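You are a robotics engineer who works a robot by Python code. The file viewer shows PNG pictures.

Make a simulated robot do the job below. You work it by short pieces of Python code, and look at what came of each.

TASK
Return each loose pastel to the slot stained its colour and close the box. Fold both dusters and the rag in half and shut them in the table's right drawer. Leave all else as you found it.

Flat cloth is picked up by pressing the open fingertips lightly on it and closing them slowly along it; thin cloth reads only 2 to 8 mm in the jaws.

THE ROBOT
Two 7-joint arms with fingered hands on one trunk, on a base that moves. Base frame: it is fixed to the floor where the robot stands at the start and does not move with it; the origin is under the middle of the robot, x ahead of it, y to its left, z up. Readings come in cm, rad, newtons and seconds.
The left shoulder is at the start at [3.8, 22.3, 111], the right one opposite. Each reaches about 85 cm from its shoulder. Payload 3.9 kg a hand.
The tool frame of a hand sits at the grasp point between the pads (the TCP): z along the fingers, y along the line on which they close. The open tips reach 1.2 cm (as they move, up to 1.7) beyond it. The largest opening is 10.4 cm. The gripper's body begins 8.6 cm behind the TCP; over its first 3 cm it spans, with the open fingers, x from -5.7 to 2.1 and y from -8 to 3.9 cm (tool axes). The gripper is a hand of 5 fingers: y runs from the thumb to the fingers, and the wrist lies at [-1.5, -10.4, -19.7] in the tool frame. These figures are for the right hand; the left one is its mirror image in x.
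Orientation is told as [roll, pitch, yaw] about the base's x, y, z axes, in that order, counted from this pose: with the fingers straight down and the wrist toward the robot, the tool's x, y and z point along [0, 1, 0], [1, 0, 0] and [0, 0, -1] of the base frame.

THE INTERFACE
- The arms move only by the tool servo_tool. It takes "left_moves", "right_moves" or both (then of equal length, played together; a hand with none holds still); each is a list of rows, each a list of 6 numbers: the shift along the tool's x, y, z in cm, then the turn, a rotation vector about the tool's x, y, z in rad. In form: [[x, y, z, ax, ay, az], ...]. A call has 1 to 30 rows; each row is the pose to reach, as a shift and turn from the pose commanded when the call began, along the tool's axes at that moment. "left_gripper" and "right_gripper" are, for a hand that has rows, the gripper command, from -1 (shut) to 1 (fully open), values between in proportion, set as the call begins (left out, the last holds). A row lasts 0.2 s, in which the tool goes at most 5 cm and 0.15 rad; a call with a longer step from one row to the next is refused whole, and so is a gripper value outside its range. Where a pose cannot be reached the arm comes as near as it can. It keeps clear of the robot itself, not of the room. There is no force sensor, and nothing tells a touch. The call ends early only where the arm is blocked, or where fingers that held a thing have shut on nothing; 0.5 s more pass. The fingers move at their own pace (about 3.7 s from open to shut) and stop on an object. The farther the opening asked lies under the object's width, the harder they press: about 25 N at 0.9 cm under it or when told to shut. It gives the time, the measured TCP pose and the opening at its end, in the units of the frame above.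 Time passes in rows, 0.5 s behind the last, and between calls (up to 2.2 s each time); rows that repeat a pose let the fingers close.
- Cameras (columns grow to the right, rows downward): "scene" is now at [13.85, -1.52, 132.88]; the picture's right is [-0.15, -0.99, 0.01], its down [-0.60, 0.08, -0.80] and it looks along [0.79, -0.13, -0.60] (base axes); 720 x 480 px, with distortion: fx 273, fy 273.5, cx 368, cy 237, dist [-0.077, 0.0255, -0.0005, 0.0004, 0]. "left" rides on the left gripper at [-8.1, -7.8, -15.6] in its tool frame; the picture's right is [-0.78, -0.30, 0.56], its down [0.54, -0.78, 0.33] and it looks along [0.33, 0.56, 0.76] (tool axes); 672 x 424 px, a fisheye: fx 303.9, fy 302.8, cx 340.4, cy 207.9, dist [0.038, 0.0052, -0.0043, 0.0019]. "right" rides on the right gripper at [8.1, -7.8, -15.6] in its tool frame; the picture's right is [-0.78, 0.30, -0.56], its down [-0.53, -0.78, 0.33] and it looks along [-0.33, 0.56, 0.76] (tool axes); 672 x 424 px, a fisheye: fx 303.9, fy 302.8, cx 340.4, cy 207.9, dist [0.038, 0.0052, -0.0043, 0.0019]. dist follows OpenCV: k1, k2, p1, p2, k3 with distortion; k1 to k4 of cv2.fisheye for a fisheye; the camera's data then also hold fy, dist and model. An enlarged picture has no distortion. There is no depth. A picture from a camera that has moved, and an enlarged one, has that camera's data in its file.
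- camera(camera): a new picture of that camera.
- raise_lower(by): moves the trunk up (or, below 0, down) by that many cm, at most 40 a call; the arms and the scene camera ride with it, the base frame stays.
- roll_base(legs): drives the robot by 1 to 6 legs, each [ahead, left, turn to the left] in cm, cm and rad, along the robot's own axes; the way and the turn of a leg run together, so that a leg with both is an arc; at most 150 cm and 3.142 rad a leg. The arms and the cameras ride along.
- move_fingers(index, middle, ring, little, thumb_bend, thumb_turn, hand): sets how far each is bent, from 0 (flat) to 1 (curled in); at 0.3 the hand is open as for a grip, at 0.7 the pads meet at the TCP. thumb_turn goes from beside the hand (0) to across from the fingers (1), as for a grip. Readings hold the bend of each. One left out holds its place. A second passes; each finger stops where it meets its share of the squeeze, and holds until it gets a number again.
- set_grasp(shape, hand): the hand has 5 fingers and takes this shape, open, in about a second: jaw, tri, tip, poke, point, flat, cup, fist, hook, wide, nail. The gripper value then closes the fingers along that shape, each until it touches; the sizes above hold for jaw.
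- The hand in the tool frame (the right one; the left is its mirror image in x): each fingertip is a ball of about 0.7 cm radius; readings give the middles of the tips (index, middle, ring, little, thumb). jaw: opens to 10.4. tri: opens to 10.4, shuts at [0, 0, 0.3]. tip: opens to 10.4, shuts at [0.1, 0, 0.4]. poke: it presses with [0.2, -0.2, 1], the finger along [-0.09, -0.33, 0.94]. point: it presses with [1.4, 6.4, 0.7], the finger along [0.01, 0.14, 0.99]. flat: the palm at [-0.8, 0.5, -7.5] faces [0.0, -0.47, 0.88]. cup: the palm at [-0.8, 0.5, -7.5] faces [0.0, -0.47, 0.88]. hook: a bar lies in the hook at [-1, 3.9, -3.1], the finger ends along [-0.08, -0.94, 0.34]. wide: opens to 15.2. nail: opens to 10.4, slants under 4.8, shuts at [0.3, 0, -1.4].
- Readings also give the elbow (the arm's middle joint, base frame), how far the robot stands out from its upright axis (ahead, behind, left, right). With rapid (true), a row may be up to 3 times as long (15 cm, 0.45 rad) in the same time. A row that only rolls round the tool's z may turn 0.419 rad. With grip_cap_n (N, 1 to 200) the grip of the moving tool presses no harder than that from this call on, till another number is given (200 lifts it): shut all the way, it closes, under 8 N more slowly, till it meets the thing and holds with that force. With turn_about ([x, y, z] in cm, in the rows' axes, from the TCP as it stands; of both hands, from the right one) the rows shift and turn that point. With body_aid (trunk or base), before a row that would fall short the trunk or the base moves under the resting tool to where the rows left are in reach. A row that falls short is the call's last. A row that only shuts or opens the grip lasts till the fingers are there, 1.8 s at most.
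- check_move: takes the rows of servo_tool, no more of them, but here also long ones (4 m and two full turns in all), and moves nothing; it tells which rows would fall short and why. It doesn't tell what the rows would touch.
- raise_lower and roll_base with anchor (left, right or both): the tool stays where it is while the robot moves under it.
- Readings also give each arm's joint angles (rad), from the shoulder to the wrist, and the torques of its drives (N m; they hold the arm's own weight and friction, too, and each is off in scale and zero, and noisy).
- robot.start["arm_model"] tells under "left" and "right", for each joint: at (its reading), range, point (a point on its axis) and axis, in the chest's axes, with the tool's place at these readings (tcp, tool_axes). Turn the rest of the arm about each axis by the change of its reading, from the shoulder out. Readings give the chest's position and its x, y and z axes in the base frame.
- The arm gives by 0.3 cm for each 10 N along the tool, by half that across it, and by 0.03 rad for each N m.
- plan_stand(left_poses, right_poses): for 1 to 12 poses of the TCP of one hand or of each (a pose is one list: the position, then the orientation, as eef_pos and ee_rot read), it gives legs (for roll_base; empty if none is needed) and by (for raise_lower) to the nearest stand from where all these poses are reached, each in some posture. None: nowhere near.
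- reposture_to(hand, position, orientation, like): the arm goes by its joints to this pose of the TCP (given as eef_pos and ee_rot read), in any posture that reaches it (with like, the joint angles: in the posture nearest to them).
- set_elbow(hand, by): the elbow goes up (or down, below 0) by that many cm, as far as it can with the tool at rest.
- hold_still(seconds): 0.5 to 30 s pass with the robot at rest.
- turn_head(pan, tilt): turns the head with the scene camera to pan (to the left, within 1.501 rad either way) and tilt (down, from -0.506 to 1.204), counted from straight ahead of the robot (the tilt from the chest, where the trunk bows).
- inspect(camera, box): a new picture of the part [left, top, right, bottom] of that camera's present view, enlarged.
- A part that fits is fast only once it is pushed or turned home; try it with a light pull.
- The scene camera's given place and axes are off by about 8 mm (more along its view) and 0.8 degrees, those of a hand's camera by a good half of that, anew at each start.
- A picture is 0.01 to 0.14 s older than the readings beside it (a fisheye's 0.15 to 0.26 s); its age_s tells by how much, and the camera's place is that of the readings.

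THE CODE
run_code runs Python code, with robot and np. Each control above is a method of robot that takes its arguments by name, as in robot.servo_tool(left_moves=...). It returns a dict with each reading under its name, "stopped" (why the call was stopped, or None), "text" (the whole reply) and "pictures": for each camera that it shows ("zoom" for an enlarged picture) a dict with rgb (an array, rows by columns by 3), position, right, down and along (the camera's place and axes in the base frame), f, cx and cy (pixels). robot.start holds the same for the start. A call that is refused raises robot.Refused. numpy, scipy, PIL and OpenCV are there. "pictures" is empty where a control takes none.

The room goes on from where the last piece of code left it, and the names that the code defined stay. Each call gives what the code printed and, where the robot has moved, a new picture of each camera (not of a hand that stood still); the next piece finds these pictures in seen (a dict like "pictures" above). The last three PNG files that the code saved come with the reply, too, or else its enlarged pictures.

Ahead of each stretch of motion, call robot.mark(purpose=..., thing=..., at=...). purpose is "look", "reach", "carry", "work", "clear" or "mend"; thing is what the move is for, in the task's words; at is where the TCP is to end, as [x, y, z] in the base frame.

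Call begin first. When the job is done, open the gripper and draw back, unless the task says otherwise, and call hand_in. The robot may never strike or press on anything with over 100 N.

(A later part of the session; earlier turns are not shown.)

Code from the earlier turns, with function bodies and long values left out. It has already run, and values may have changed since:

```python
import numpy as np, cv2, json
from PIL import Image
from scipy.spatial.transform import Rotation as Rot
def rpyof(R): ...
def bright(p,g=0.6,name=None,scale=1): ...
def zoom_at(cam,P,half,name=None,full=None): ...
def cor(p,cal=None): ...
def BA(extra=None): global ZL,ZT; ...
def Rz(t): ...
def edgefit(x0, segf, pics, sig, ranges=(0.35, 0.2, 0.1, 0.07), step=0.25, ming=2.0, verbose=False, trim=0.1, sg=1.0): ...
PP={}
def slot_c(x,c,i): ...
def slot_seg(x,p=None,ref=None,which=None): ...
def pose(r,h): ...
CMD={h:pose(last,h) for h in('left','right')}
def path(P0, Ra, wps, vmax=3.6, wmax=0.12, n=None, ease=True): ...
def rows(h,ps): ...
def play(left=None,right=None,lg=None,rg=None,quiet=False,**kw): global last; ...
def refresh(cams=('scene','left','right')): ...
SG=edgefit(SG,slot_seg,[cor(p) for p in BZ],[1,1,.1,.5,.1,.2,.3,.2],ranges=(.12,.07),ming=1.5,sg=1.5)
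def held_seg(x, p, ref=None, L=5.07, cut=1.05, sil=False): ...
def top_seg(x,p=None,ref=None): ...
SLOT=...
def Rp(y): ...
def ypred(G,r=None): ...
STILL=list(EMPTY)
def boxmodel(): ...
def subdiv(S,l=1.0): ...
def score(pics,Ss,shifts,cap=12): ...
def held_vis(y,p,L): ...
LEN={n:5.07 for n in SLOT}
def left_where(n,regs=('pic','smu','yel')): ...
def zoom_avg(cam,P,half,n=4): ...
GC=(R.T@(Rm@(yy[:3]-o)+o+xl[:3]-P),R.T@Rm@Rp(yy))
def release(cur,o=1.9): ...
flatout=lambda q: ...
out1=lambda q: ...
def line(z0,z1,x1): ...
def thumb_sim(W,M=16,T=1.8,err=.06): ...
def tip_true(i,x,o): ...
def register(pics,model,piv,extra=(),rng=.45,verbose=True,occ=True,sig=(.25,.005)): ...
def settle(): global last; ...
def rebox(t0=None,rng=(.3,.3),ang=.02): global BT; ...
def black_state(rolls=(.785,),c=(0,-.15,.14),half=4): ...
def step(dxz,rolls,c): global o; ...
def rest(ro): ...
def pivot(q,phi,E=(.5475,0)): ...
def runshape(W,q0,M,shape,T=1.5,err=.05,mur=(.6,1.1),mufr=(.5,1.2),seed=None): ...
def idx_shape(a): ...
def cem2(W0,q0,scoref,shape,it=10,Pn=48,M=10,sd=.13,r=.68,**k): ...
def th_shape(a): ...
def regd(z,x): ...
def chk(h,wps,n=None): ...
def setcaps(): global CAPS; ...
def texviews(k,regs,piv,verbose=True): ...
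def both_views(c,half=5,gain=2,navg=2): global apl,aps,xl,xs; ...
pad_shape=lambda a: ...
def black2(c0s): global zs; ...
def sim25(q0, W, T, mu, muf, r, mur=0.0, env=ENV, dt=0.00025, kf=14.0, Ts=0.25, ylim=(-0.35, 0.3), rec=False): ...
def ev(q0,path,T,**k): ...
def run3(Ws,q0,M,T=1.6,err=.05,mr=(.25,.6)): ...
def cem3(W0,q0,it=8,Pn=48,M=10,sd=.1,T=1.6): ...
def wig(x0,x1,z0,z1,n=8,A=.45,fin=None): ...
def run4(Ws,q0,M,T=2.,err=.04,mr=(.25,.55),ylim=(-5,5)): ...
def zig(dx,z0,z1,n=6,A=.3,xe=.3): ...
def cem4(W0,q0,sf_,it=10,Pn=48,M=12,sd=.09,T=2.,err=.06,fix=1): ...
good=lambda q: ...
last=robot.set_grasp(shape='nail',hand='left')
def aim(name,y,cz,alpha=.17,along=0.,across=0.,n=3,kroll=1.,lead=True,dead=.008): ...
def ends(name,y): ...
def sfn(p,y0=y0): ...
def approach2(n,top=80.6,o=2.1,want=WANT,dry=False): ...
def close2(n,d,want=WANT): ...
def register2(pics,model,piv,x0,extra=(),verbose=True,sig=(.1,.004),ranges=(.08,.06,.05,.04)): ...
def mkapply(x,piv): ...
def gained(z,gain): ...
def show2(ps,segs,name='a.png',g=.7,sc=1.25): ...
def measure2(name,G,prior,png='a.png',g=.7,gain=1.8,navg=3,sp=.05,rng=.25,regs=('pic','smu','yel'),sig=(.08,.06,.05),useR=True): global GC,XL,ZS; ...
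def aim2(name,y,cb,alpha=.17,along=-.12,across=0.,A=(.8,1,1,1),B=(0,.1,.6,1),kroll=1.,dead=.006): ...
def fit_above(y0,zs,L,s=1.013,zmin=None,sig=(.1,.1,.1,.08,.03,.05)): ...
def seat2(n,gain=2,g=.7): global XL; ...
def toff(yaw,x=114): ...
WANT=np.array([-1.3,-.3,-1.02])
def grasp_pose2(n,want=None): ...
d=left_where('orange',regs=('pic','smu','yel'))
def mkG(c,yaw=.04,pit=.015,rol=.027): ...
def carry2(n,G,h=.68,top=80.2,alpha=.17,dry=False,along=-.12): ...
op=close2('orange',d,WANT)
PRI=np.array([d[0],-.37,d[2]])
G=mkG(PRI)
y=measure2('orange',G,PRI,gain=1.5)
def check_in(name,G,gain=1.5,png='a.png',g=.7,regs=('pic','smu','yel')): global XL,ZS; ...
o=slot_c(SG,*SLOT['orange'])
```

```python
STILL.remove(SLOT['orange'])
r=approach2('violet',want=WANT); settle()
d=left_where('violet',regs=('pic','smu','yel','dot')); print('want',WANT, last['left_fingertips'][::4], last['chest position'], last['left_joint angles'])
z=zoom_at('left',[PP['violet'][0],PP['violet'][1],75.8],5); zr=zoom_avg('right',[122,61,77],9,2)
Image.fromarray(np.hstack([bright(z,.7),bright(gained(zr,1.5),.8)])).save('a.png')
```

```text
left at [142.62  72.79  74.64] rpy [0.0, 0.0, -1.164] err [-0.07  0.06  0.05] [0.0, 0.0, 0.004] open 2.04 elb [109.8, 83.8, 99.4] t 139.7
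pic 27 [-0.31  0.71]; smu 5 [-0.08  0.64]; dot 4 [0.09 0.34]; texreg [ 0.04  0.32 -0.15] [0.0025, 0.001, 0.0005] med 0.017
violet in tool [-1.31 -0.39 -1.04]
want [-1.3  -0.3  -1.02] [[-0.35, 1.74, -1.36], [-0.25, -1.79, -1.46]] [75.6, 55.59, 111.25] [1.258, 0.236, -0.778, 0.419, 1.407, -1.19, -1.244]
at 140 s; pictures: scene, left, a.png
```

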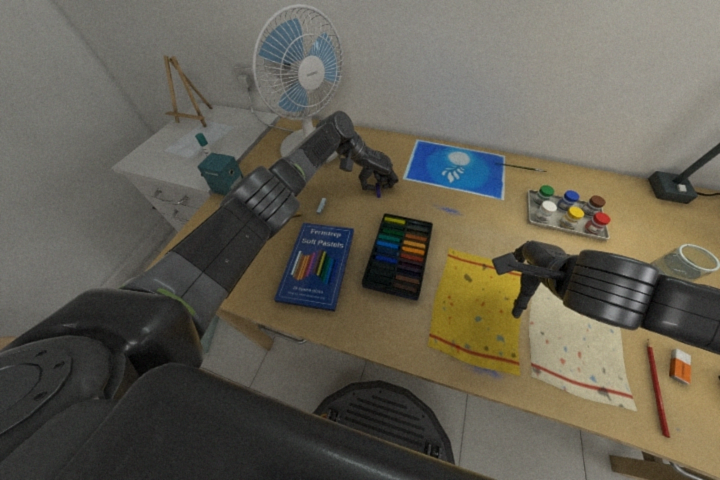

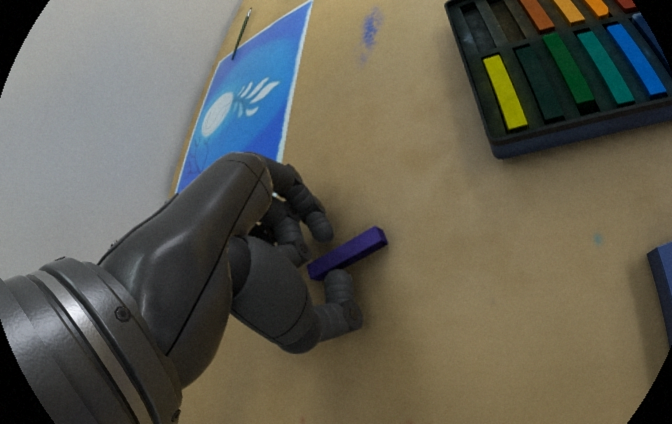

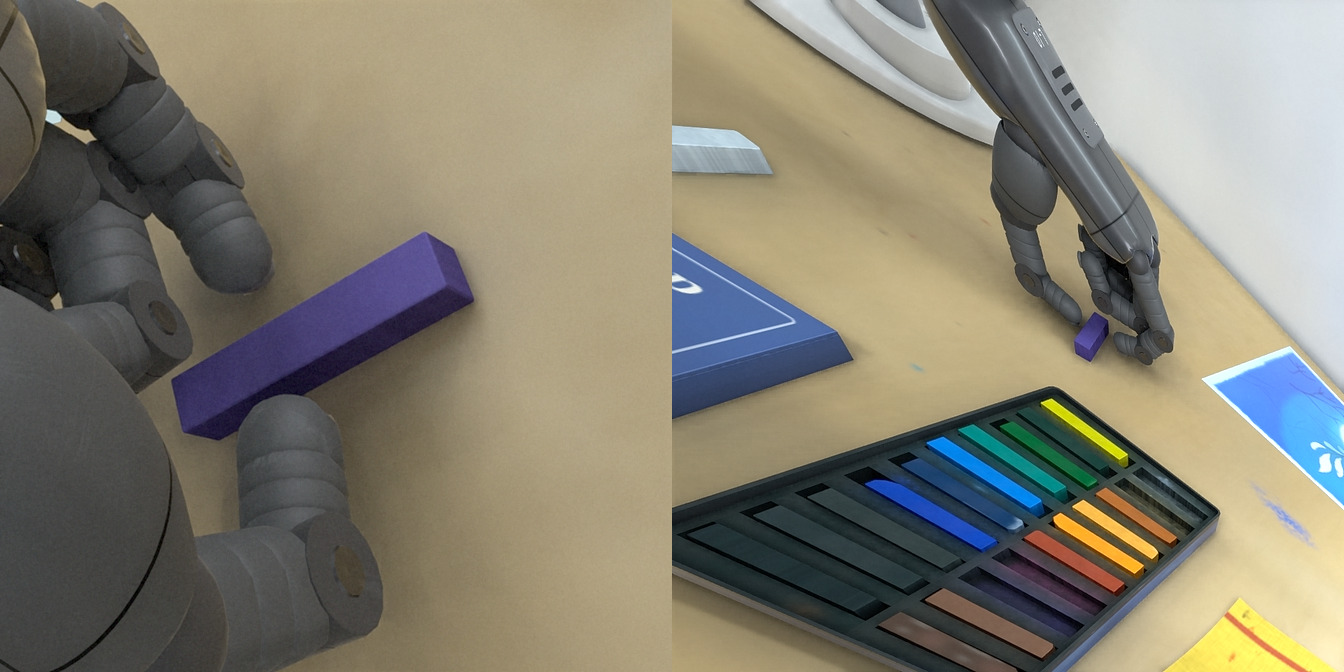

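```python
op=close2('violet',d,WANT)
PRI=np.array([d[0],-.42,d[2]]); G=mkG(PRI+[0,-.02,.02],yaw=.038,pit=0)
assert .35<op<1.1
t=carry2('violet',G,dry=True,alpha=.19); print(t); assert 'every row' in t
carry2('violet',G,alpha=.19); settle()
y=measure2('violet',G,PRI,gain=2.2)
```

```text
left at [142.63  72.78  74.66] rpy [0.002, 0.002, -1.164] err [-0.06  0.05  0.07] [0.003, -0.001, 0.004] open 0.58 elb [109.8, 83.8, 99.4] t 141.8
[[-0.33, 0.97, -1.28], [-0.21, -1.23, -1.59]]
[117.45  59.89  77.06] [ 0.19 -0.03  0.04] 23
every row is in reach
left fingertips at the last pose, as now bent (base frame): [[118.3, 59.3, 78.3], [116.8, 59.8, 82.5], [116.4, 61.2, 83.5], [116.2, 62.1, 84.2], [116.2, 59.2, 78.6]]
left at [117.35  59.88  77.13] rpy [0.187, -0.033, 0.044] err [-0.1  -0.01  0.07] [-0.002, 0.001, 0.002] open 0.51 elb [100.8, 85.6, 87.1] t 147.1
[[-0.36, 0.82, -1.37], [-0.34, -1.31, -1.43]]
tex [-0.19 -0.23 -0.21] box [-0.22 -0.23 -0.23] [-0.0, 0.001, -0.0]
  n [92] med [0.003]
  n [97] med [0.002]
size-only in hand [-1.42 -0.45 -1.16] slide per axis [0.28 0.08 0.15] used 0.147
violet vs slot: across 0.040 along -0.167 bottom above foam 0.730 yaw 0.0833 pitch -0.204 roll -0.080
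in hand [-1.36 -0.39 -1.04] [0.999, -0.041, -0.018] [-0.04, -0.998, 0.038]
   right bottom edge [ 0.28 -2.54  0.23]   left bottom edge [-0.14  2.41  1.25]
at 148 s; pictures: scene, left, a.png
```

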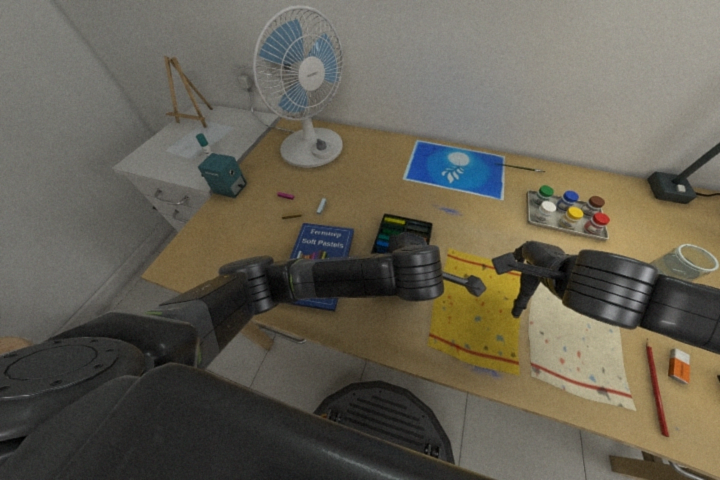

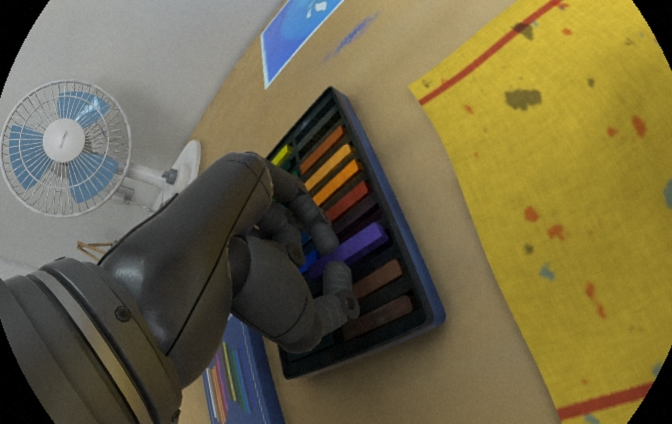

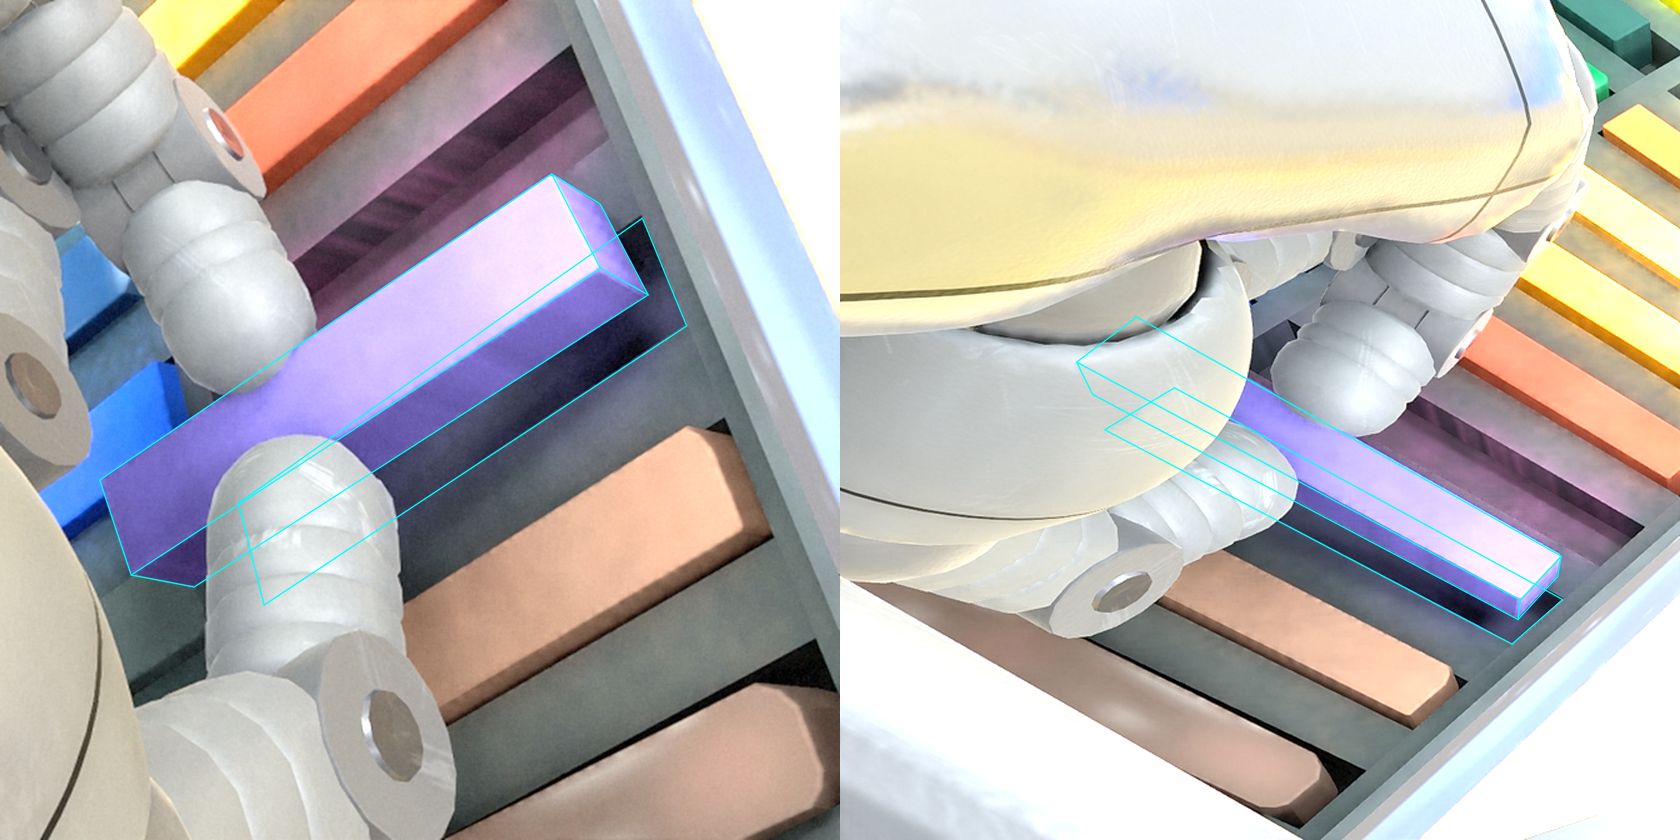

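```python
PRI=GC[0].copy()
aim2('violet',y,.63,alpha=.2,along=-.11,A=(.6,1),B=(.3,1),kroll=.85); settle()
y=measure2('violet',GC,PRI,gain=2.2,rng=.1)
```

```text
left at [117.37  59.97  77.  ] rpy [0.187, 0.035, -0.024] err [-0.06  0.04  0.06] [0.005, 0.002, 0.003] open 0.51 elb [100.9, 86.1, 87.5] t 148.3
tex [-0.21 -0.23 -0.2 ] box [-0.24 -0.23 -0.24] [-0.001, 0.001, -0.0]
  n [93] med [0.002]
  n [100] med [0.002]
size-only in hand [-1.44 -0.47 -1.16] slide per axis [0.19 0.19 0.15] used 0.155
violet vs slot: across -0.003 along -0.078 bottom above foam 0.656 yaw 0.0006 pitch -0.205 roll -0.011
in hand [-1.38 -0.4  -1.03] [0.999, -0.042, -0.018] [-0.041, -0.999, 0.036]
   right bottom edge [ 0.   -2.46  0.15]   left bottom edge [0.   2.5  1.18]
at 149 s; pictures: scene, left, a.png
```

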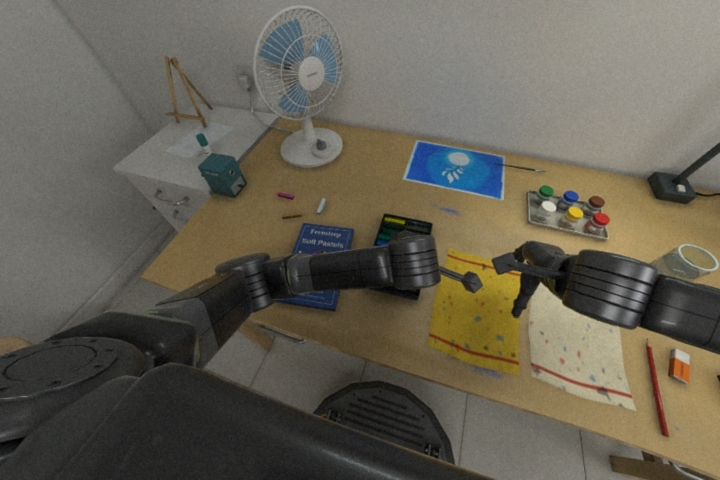

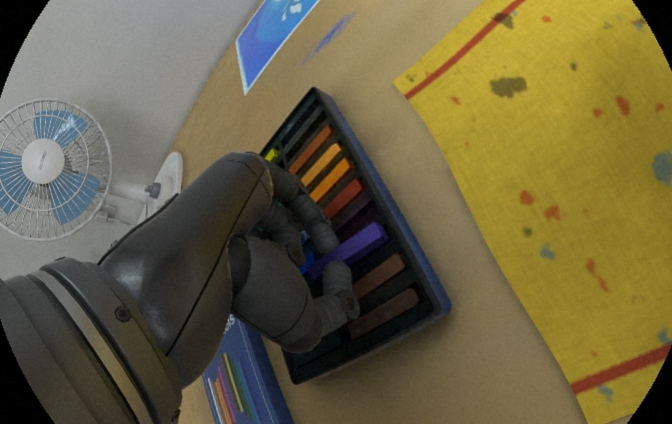

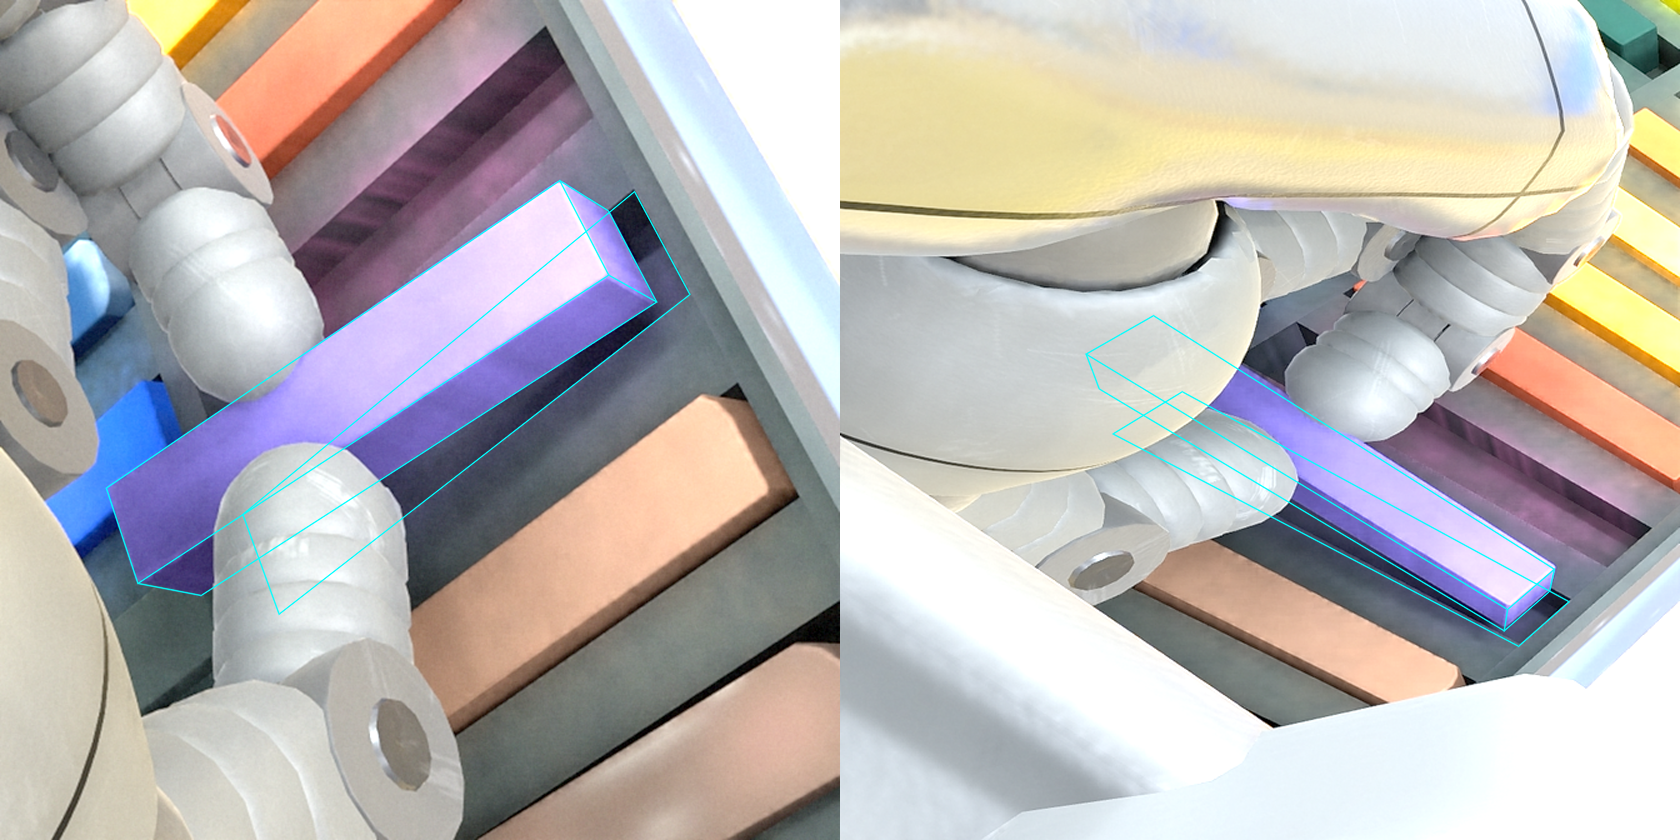

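```python
aim2('violet',y,0.02,alpha=.205,along=-.11,A=(1,1,1),B=(.15,.65,1),dead=.02); settle()
y2=check_in('violet',GC,gain=2.2)
```

```text
left at [117.4   59.88  76.4 ] rpy [0.183, 0.033, -0.026] err [-0.04 -0.02  0.1 ] [0.001, -0.0, 0.001] open 0.51 elb [100.7, 86.2, 87.3] t 149.7
tex [-0.21 -0.23 -0.21] box [-0.25 -0.24 -0.24]
  n [57] med [0.002]
pred across -0.010 along -0.151 bottom 0.016 yaw 0.002 pitch -0.206 roll -0.010
fit across 0.022 along -0.138 bottom 0.056 yaw 0.031 pitch -0.226 roll 0.025
   right bottom edge [ 0.08 -2.5  -0.5 ]   left bottom edge [-0.07  2.44  0.64]
0 [1.11 0.58 0.81]; 4 [-0.86  0.84  1.03];
at 150 s; pictures: scene, left, a.png
```

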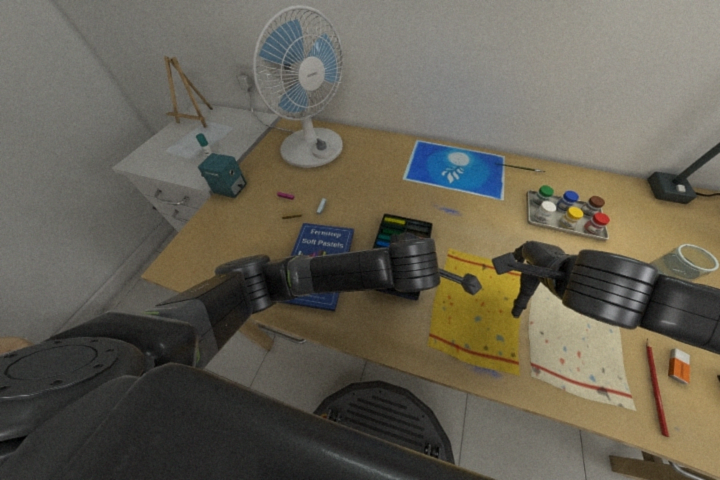

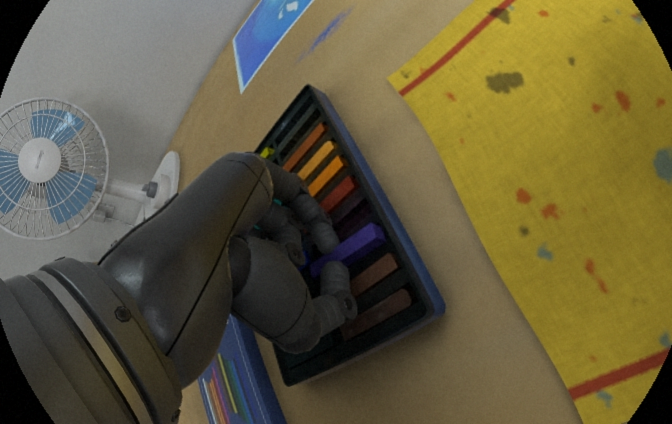

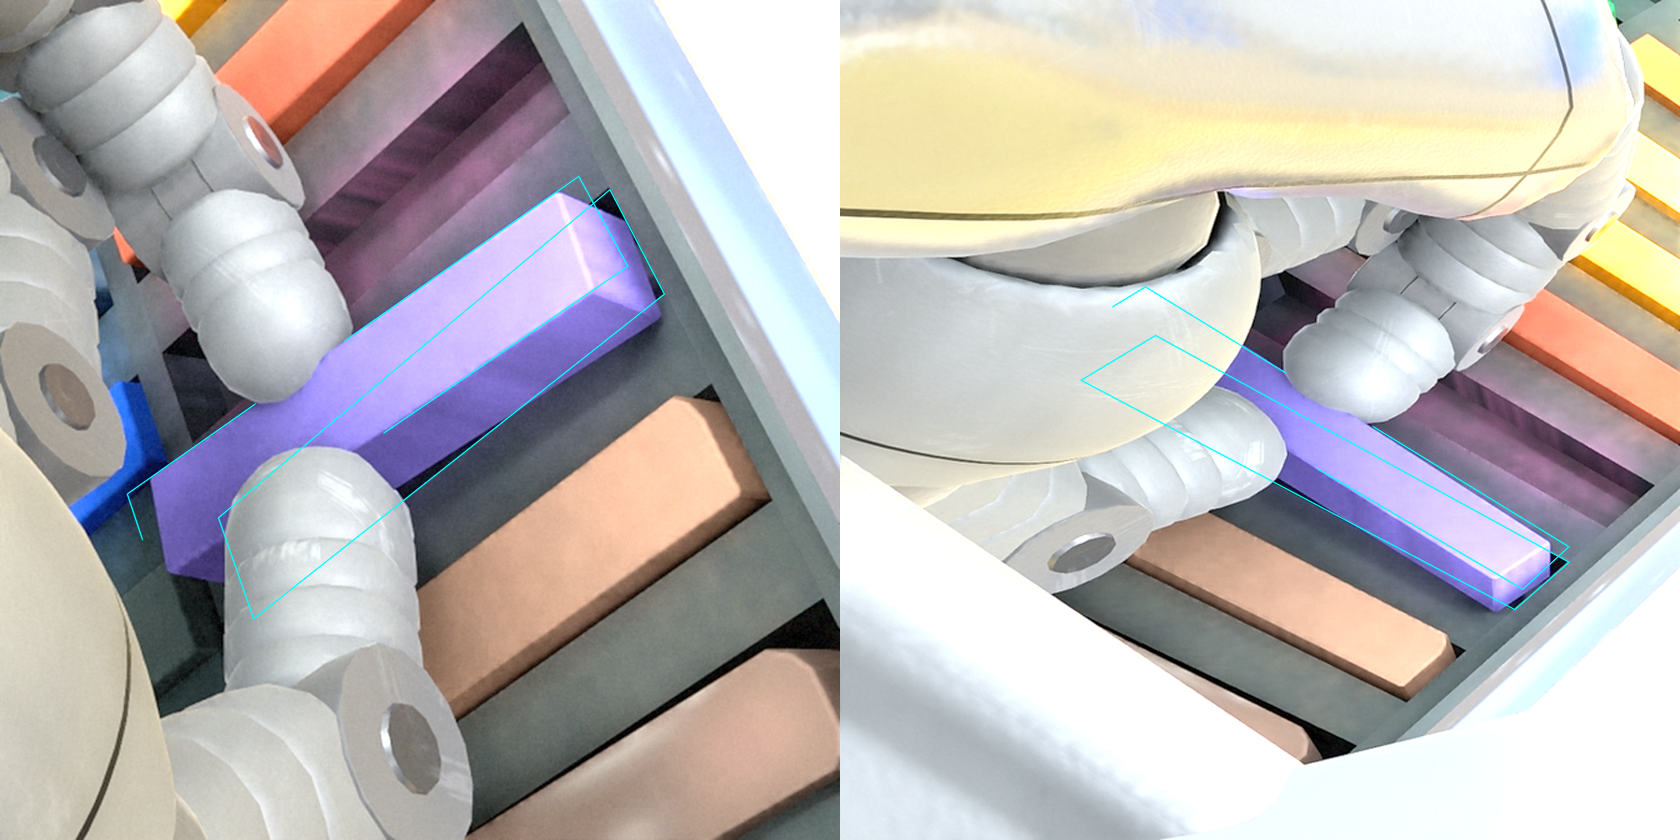

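```python
Gv=mkG([-1.38,-.45,-1.15],yaw=.04,pit=.14,rol=.0)
y=measure2('violet',Gv,[-1.38,-.45,-1.17],gain=2.2,rng=.25,sp=.1,sig=(.05,.1,.1)); print(last['left_fingertips'][::4],last['left_opening'])
```

```text
tex [-0.21 -0.23 -0.21] box [-0.25 -0.24 -0.24] [-0.001, 0.002, -0.0]
  n [95] med [0.002]
  n [106] med [0.002]
size-only in hand [-1.43 -0.5  -1.29] slide per axis [0.12 0.12 0.15] used 0.134
violet vs slot: across -0.046 along -0.177 bottom above foam 0.170 yaw -0.0734 pitch -0.039 roll 0.076
in hand [-1.37 -0.45 -1.18] [0.989, 0.038, 0.145] [0.044, -0.998, -0.035]
   right bottom edge [-0.27 -2.68  0.07]   left bottom edge [0.1  2.37 0.27]
[[-0.38, 0.83, -1.32], [-0.16, -1.16, -1.43]] 0.51
at 150 s; pictures: a.png
```

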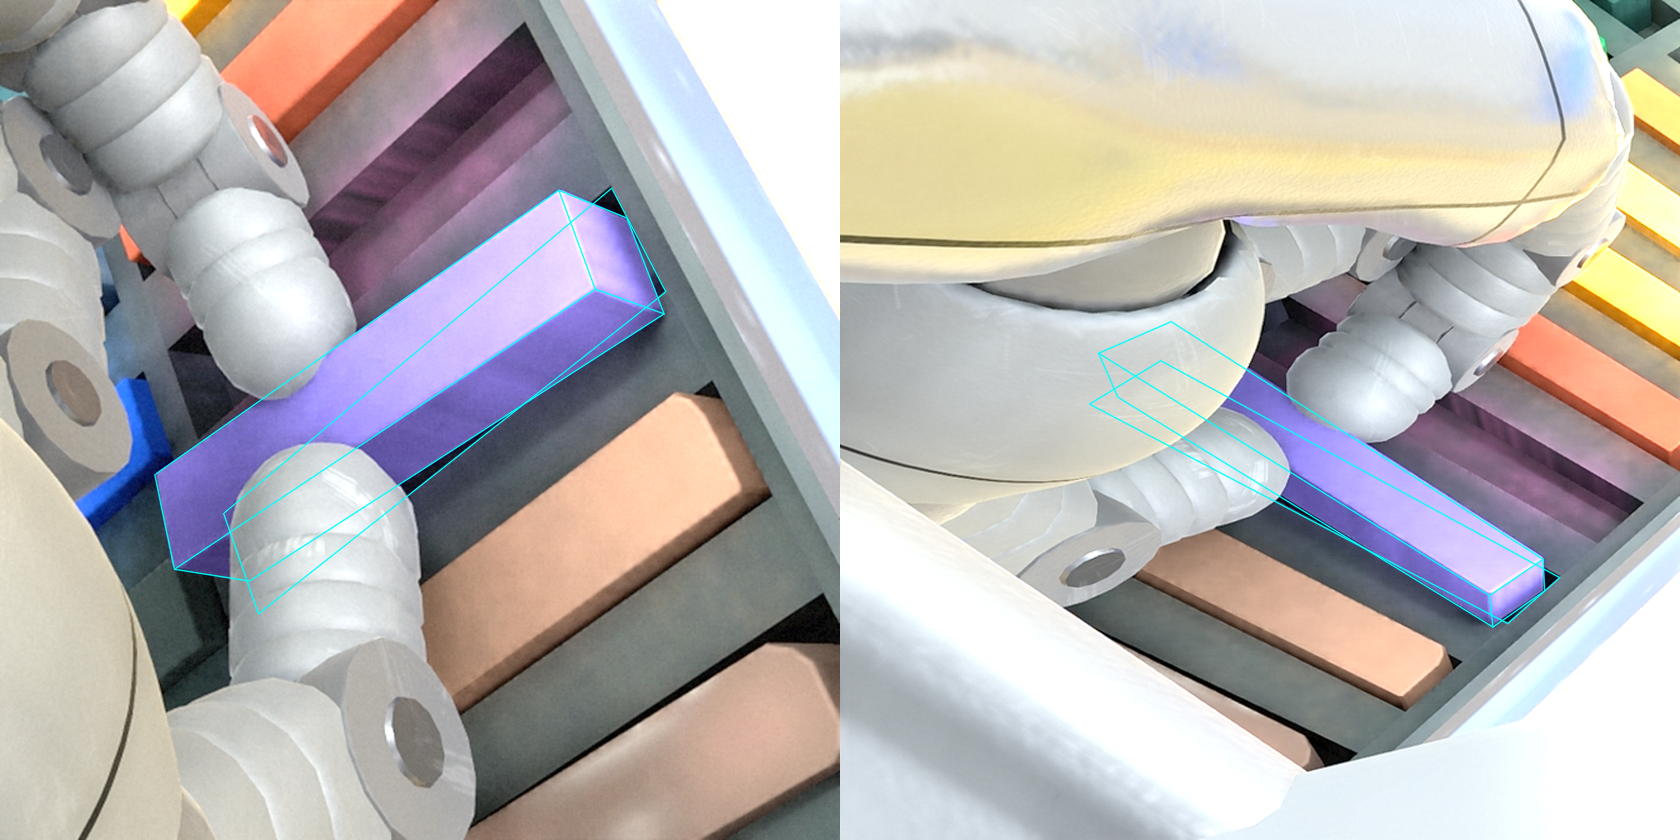

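```python
robot.mark(purpose='mend',thing='violet pastel',at=(CMD['left'][0]+[0,0,.4]).tolist())
PRI=GC[0].copy()
aim2('violet',y,.55,alpha=.15,along=-.11,A=(.25,.75,1),B=(.8,1,1),kroll=.9); settle()
y=measure2('violet',GC,PRI,gain=2.2,rng=.15,sp=.1)
```

```text
left at [117.38  60.06  76.97] rpy [0.293, -0.038, 0.038] err [-0.09 -0.04  0.13] [0.003, 0.001, -0.001] open 0.51 elb [101.6, 84.2, 87.5] t 151.4
tex [-0.2  -0.28 -0.22] box [-0.24 -0.27 -0.26] [-0.002, 0.001, -0.001]
  n [98] med [0.003]
  n [95] med [0.003]
size-only in hand [-1.4  -0.53 -1.19] slide per axis [0.05 0.2  0.  ] used 0.033
violet vs slot: across -0.068 along -0.097 bottom above foam 0.524 yaw -0.0246 pitch -0.277 roll 0.025
in hand [-1.38 -0.52 -1.16] [0.998, 0.061, 0.019] [0.062, -0.997, -0.048]
   right bottom edge [-0.14 -2.4  -0.15]   left bottom edge [-0.02  2.47  1.24]
at 152 s; pictures: scene, left, a.png
```

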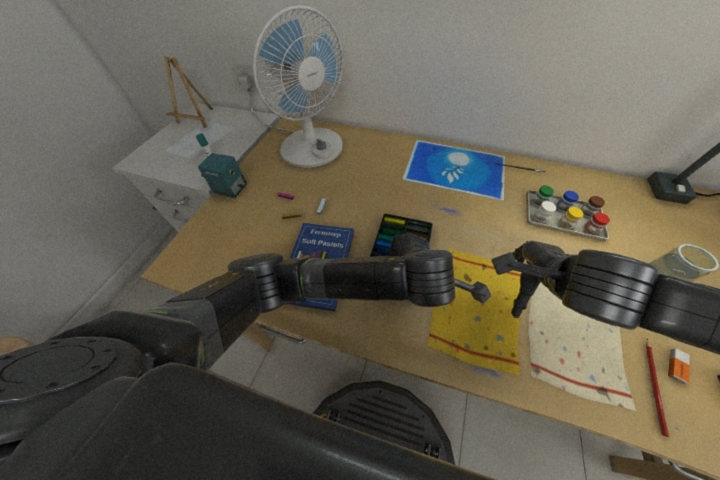

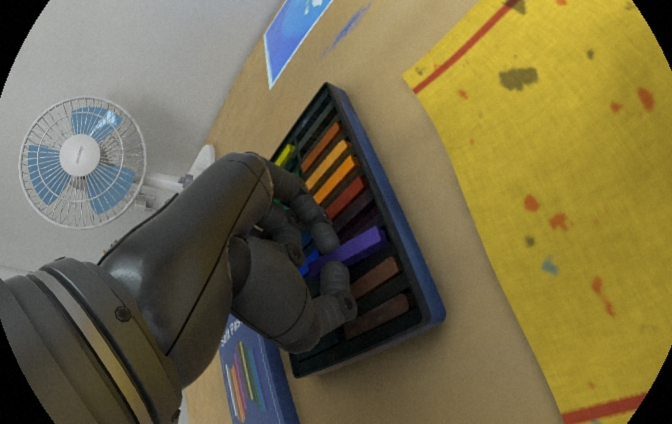

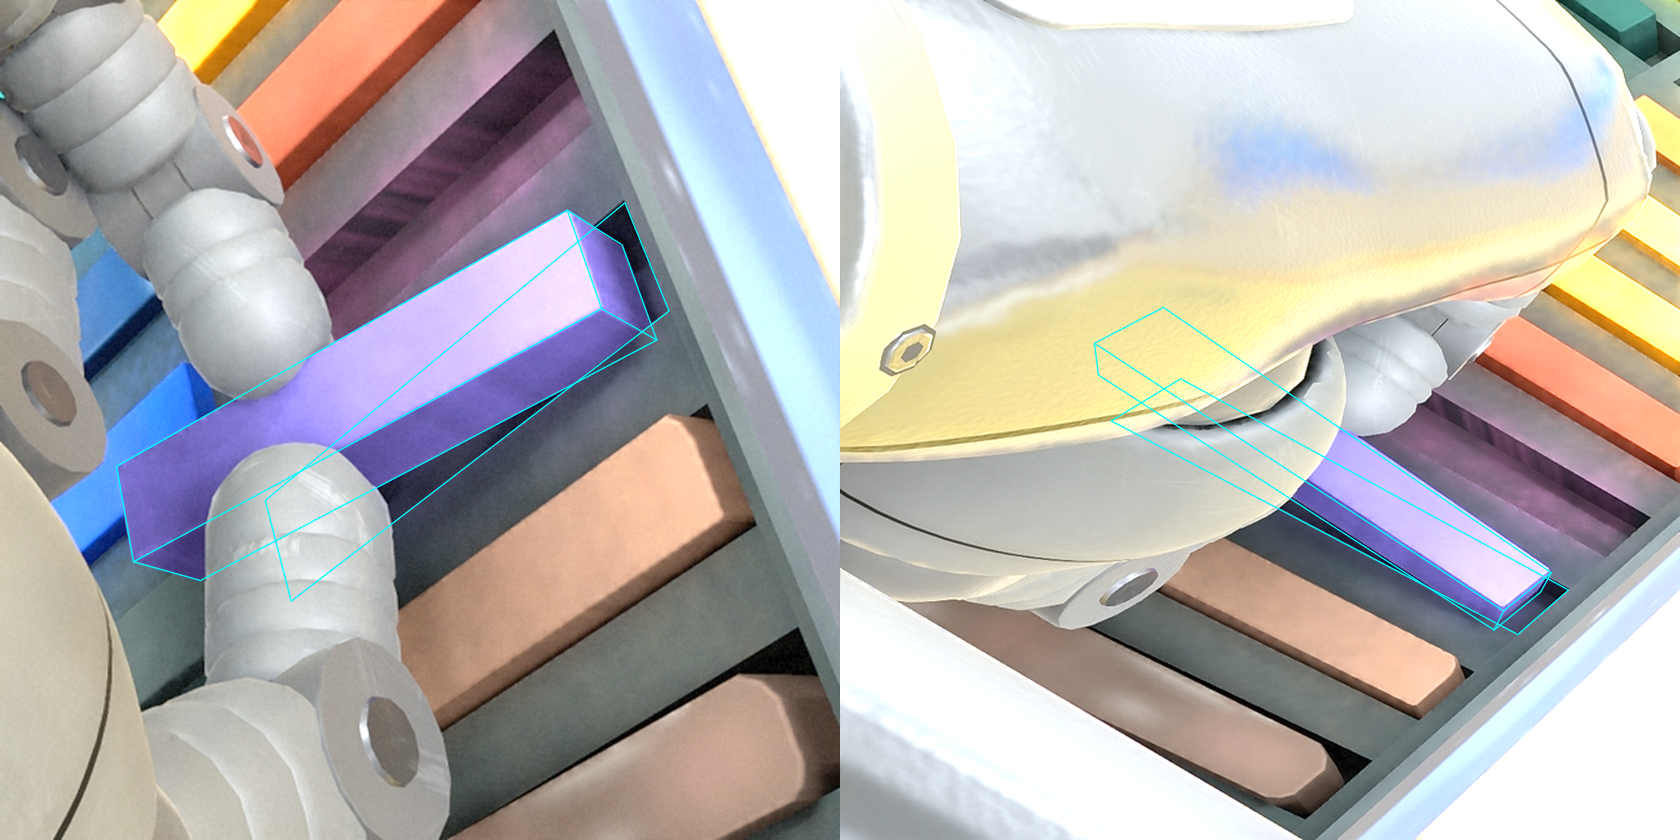

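```python
PRI=np.array([-1.36,-.45,-1.04])
y=measure2('violet',GC,PRI,gain=2.2,rng=.05,sp=.1,useR=False)
robot.mark(purpose='carry',thing='violet pastel',at=(CMD['left'][0]+[0,0,-.5]).tolist())
aim2('violet',y,0.0,alpha=.21,along=-.1,A=(.5,.9,1),B=(.35,.8,1),kroll=.5); settle()
y2=check_in('violet',GC,gain=2.2)
```

```text
tex [-0.2  -0.28 -0.22] box [-0.24 -0.27 -0.26] [-0.002, 0.001, -0.001]
  n [90] med [0.003]
  n [94] med [0.003]
size-only in hand [-1.39 -0.53 -1.18] slide per axis [0.09 0.19 0.17] used 0.166
violet vs slot: across -0.009 along -0.012 bottom above foam 0.434 yaw -0.0213 pitch -0.281 roll 0.022
in hand [-1.33 -0.46 -1.04] [0.998, 0.058, 0.015] [0.059, -0.997, -0.045]
   right bottom edge [-0.07 -2.31 -0.25]   left bottom edge [0.04 2.56 1.16]
left at [117.4   59.92  76.47] rpy [0.218, -0.044, 0.065] err [-0.06 -0.03  0.15] [-0.001, 0.002, 0.004] open 0.51 elb [100.7, 85.0, 86.9] t 152.7
tex [-0.19 -0.25 -0.24] box [-0.21 -0.24 -0.26]
  n [63] med [0.001]
pred across 0.022 along -0.137 bottom 0.056 yaw 0.006 pitch -0.205 roll 0.011
fit across 0.002 along -0.157 bottom 0.049 yaw 0.005 pitch -0.218 roll 0.015
   right bottom edge [ 0.01 -2.53 -0.49]   left bottom edge [-0.02  2.42  0.61]
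0 [1.04 0.57 0.9 ]; 4 [-1.03  0.61  1.03];
at 153 s; pictures: scene, left, a.png
```

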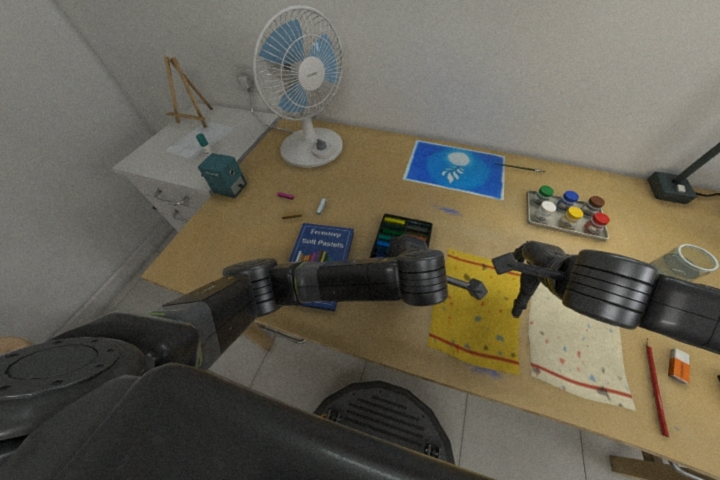

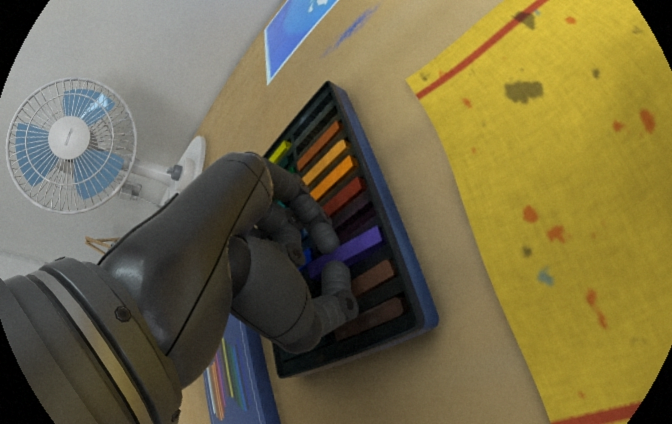

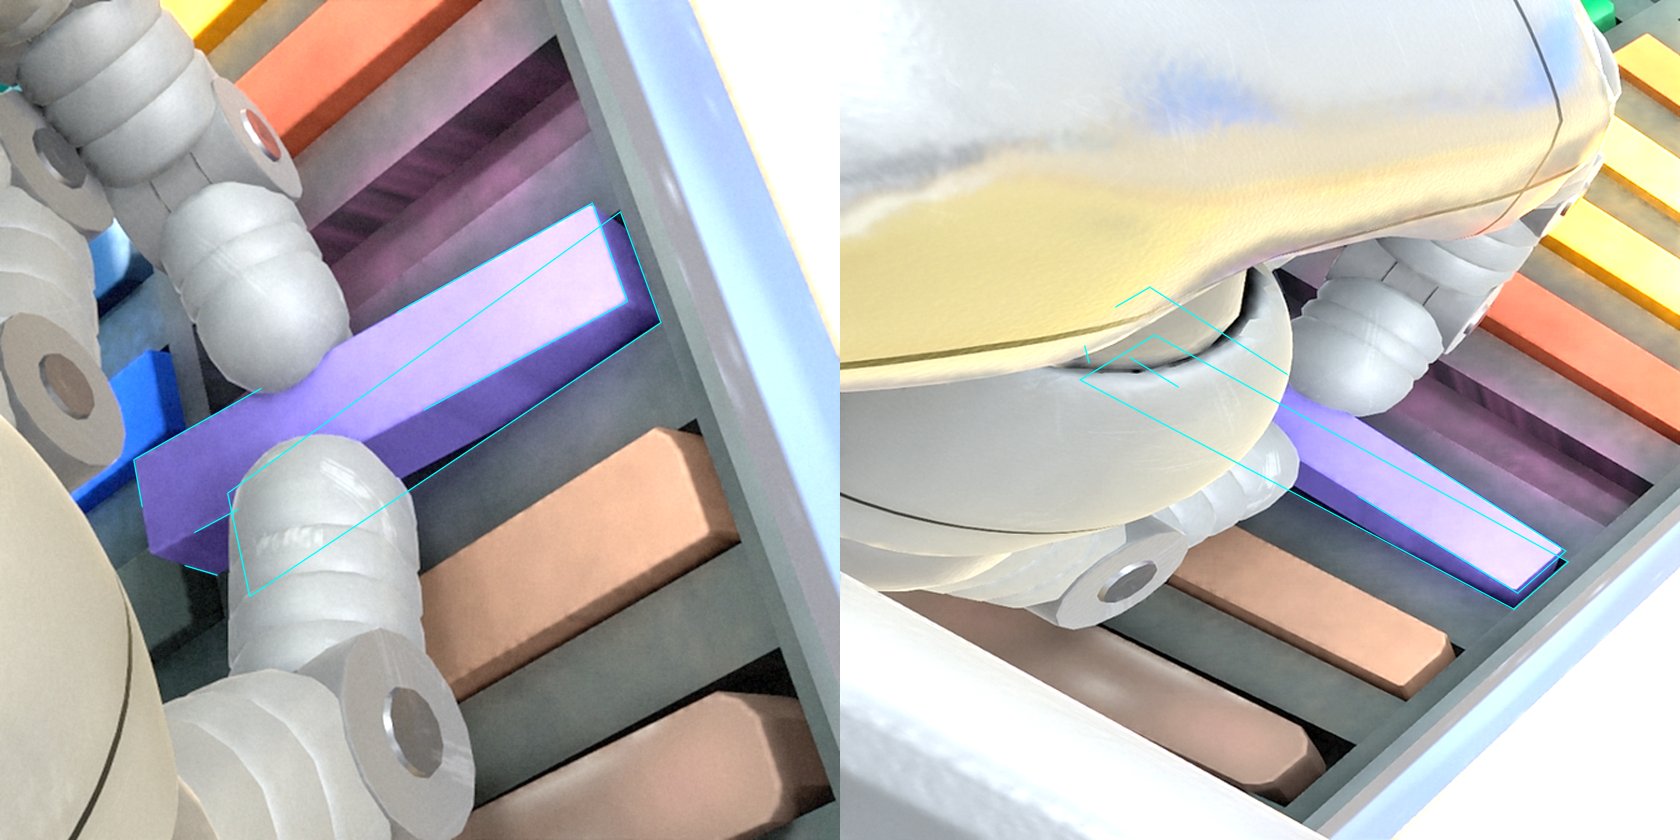

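```python
release('violet',1.45)
refresh(); o=slot_c(SG,*SLOT['violet'])
show2([gained(cor(zoom_avg(k,o,4,2)),2.2) for k in('left','right')],list(top_seg(np.r_[o+[0,0,.27],SG[2]+np.pi/2,5.1])))
print(approach2('magenta',want=WANT,dry=True))
```

```text
left at [117.35  59.89  78.45] rpy [0.216, -0.044, 0.063] err [-0.11 -0.06  0.13] [-0.003, 0.002, 0.002] open 1.46 elb [101.3, 84.6, 87.3] t 155.2
[132.84  98.2   74.59] 20
every row is in reach
left fingertips at the last pose, as now bent (base frame): [[134.2, 97.9, 76.0], [132.3, 99.1, 79.5], [132.0, 100.7, 80.2], [131.9, 101.9, 80.9], [131.2, 97.9, 76.2]]
at 155 s; pictures: scene, left, a.png
```

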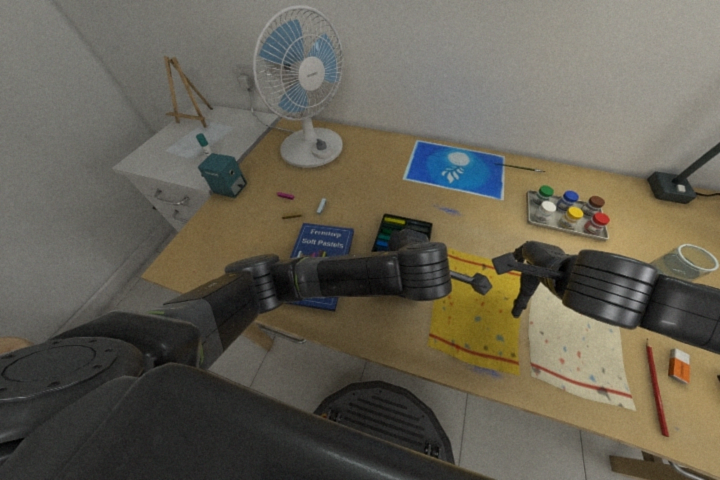

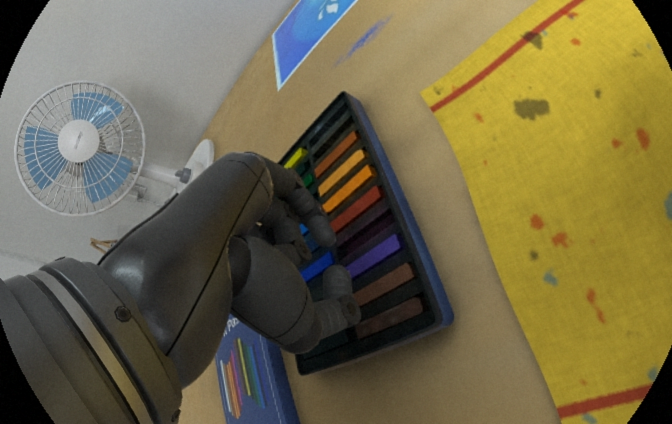

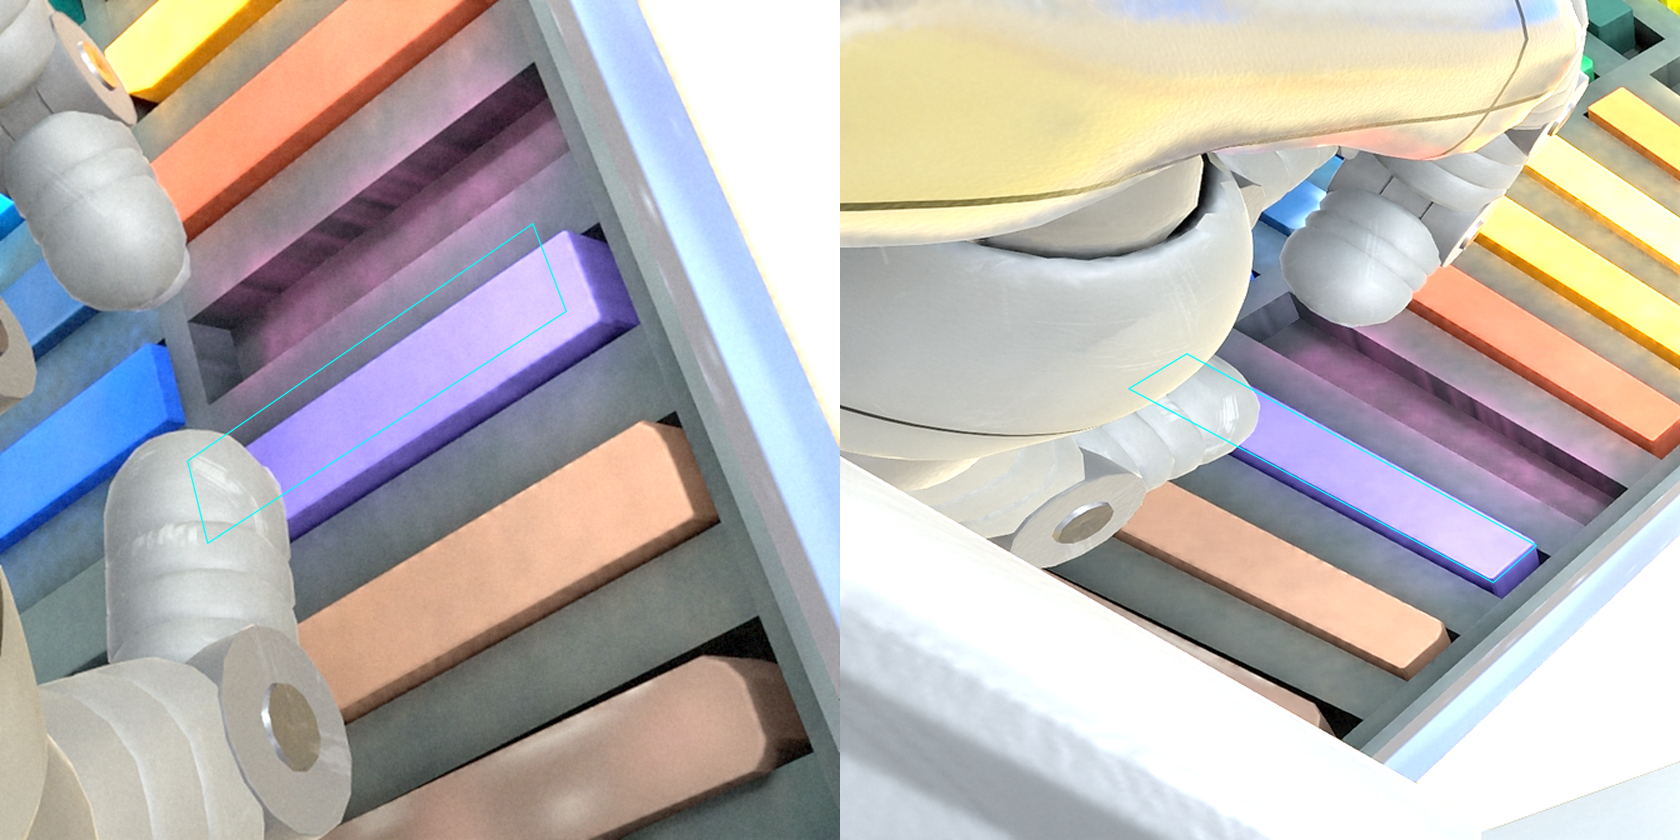

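```python
print(last['time'], last['left_eef_pos'], STILL)
if SLOT['violet'] in STILL: STILL.remove(SLOT['violet'])
def left_where2(n,dz=.17,png='a.png'):
    refresh(); setcaps(); x=PP[n]; P,R=pose(last,'left'); c=P+R@WANT; c[2]=ZT+.484-dz
    z=cor(zoom_avg('left',c,4,2)); z={a:b for a,b in z.items() if a!='_g' and not isinstance(a,tuple)}
    y0=np.r_[c,x[2],0,0]; S=subdiv(held_seg(y0,z,y0,L=5.07,cut=0),.5); v=held_vis(y0,z,5.07); loc=((S[v]-y0[:3])@Rp(y0))*1.013
    g=np.arange(-.7,.701,.04); sh=np.array([[i,j,0] for i in g for j in g]); sc=score([z],[loc@Rp(y0).T+c],sh,cap=5); y0[:3]+=sh[sc.argmax()]
    segf=lambda y,p,ref:loc@Rp(y).T+y[:3]
    y=edgefit(y0,segf,[z],(.5,.5,.002,.05,.001,.001),ranges=(.12,.08,.05),step=.12,ming=1.5,sg=1.3,verbose=True)
    show2([z],list(segf(y,z,y)),png); d=R.T@(y[:3]-P); print(n,'in tool',d,'yaw vs PP %.3f'%(y[3]-x[2]),'offset',np.r_[x[:2]-y[:2]]); return d
r=approach2('magenta',want=WANT); settle()
d=left_where2('magenta')
try: left_where('magenta',regs=('pic','smu','lid','dot'))
except Exception as e: print(e)
```

```text
155.2 [117.35, 59.89, 78.45] [(-1, 0), (-1, 1), (-1, 6), (-1, 7)]
left at [132.77  98.25  74.66] rpy [-0.002, 0.002, 0.01] err [-0.07  0.05  0.07] [-0.002, 0.002, -0.001] open 2.14 elb [92.4, 104.4, 96.5] t 160.1
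  n [123] med [0.006]
magenta in tool [-0.66 -0.36 -1.  ] yaw vs PP -0.002 offset [-0.04 -0.49]
lid 2 [0.11 0.61]; texreg [ 0.06  0.37 -0.03] [-0.0, -0.0001, -0.0012] med 0.232
magenta in tool [-0.78 -0.34 -1.14]
at 161 s; pictures: scene, left, a.png
```

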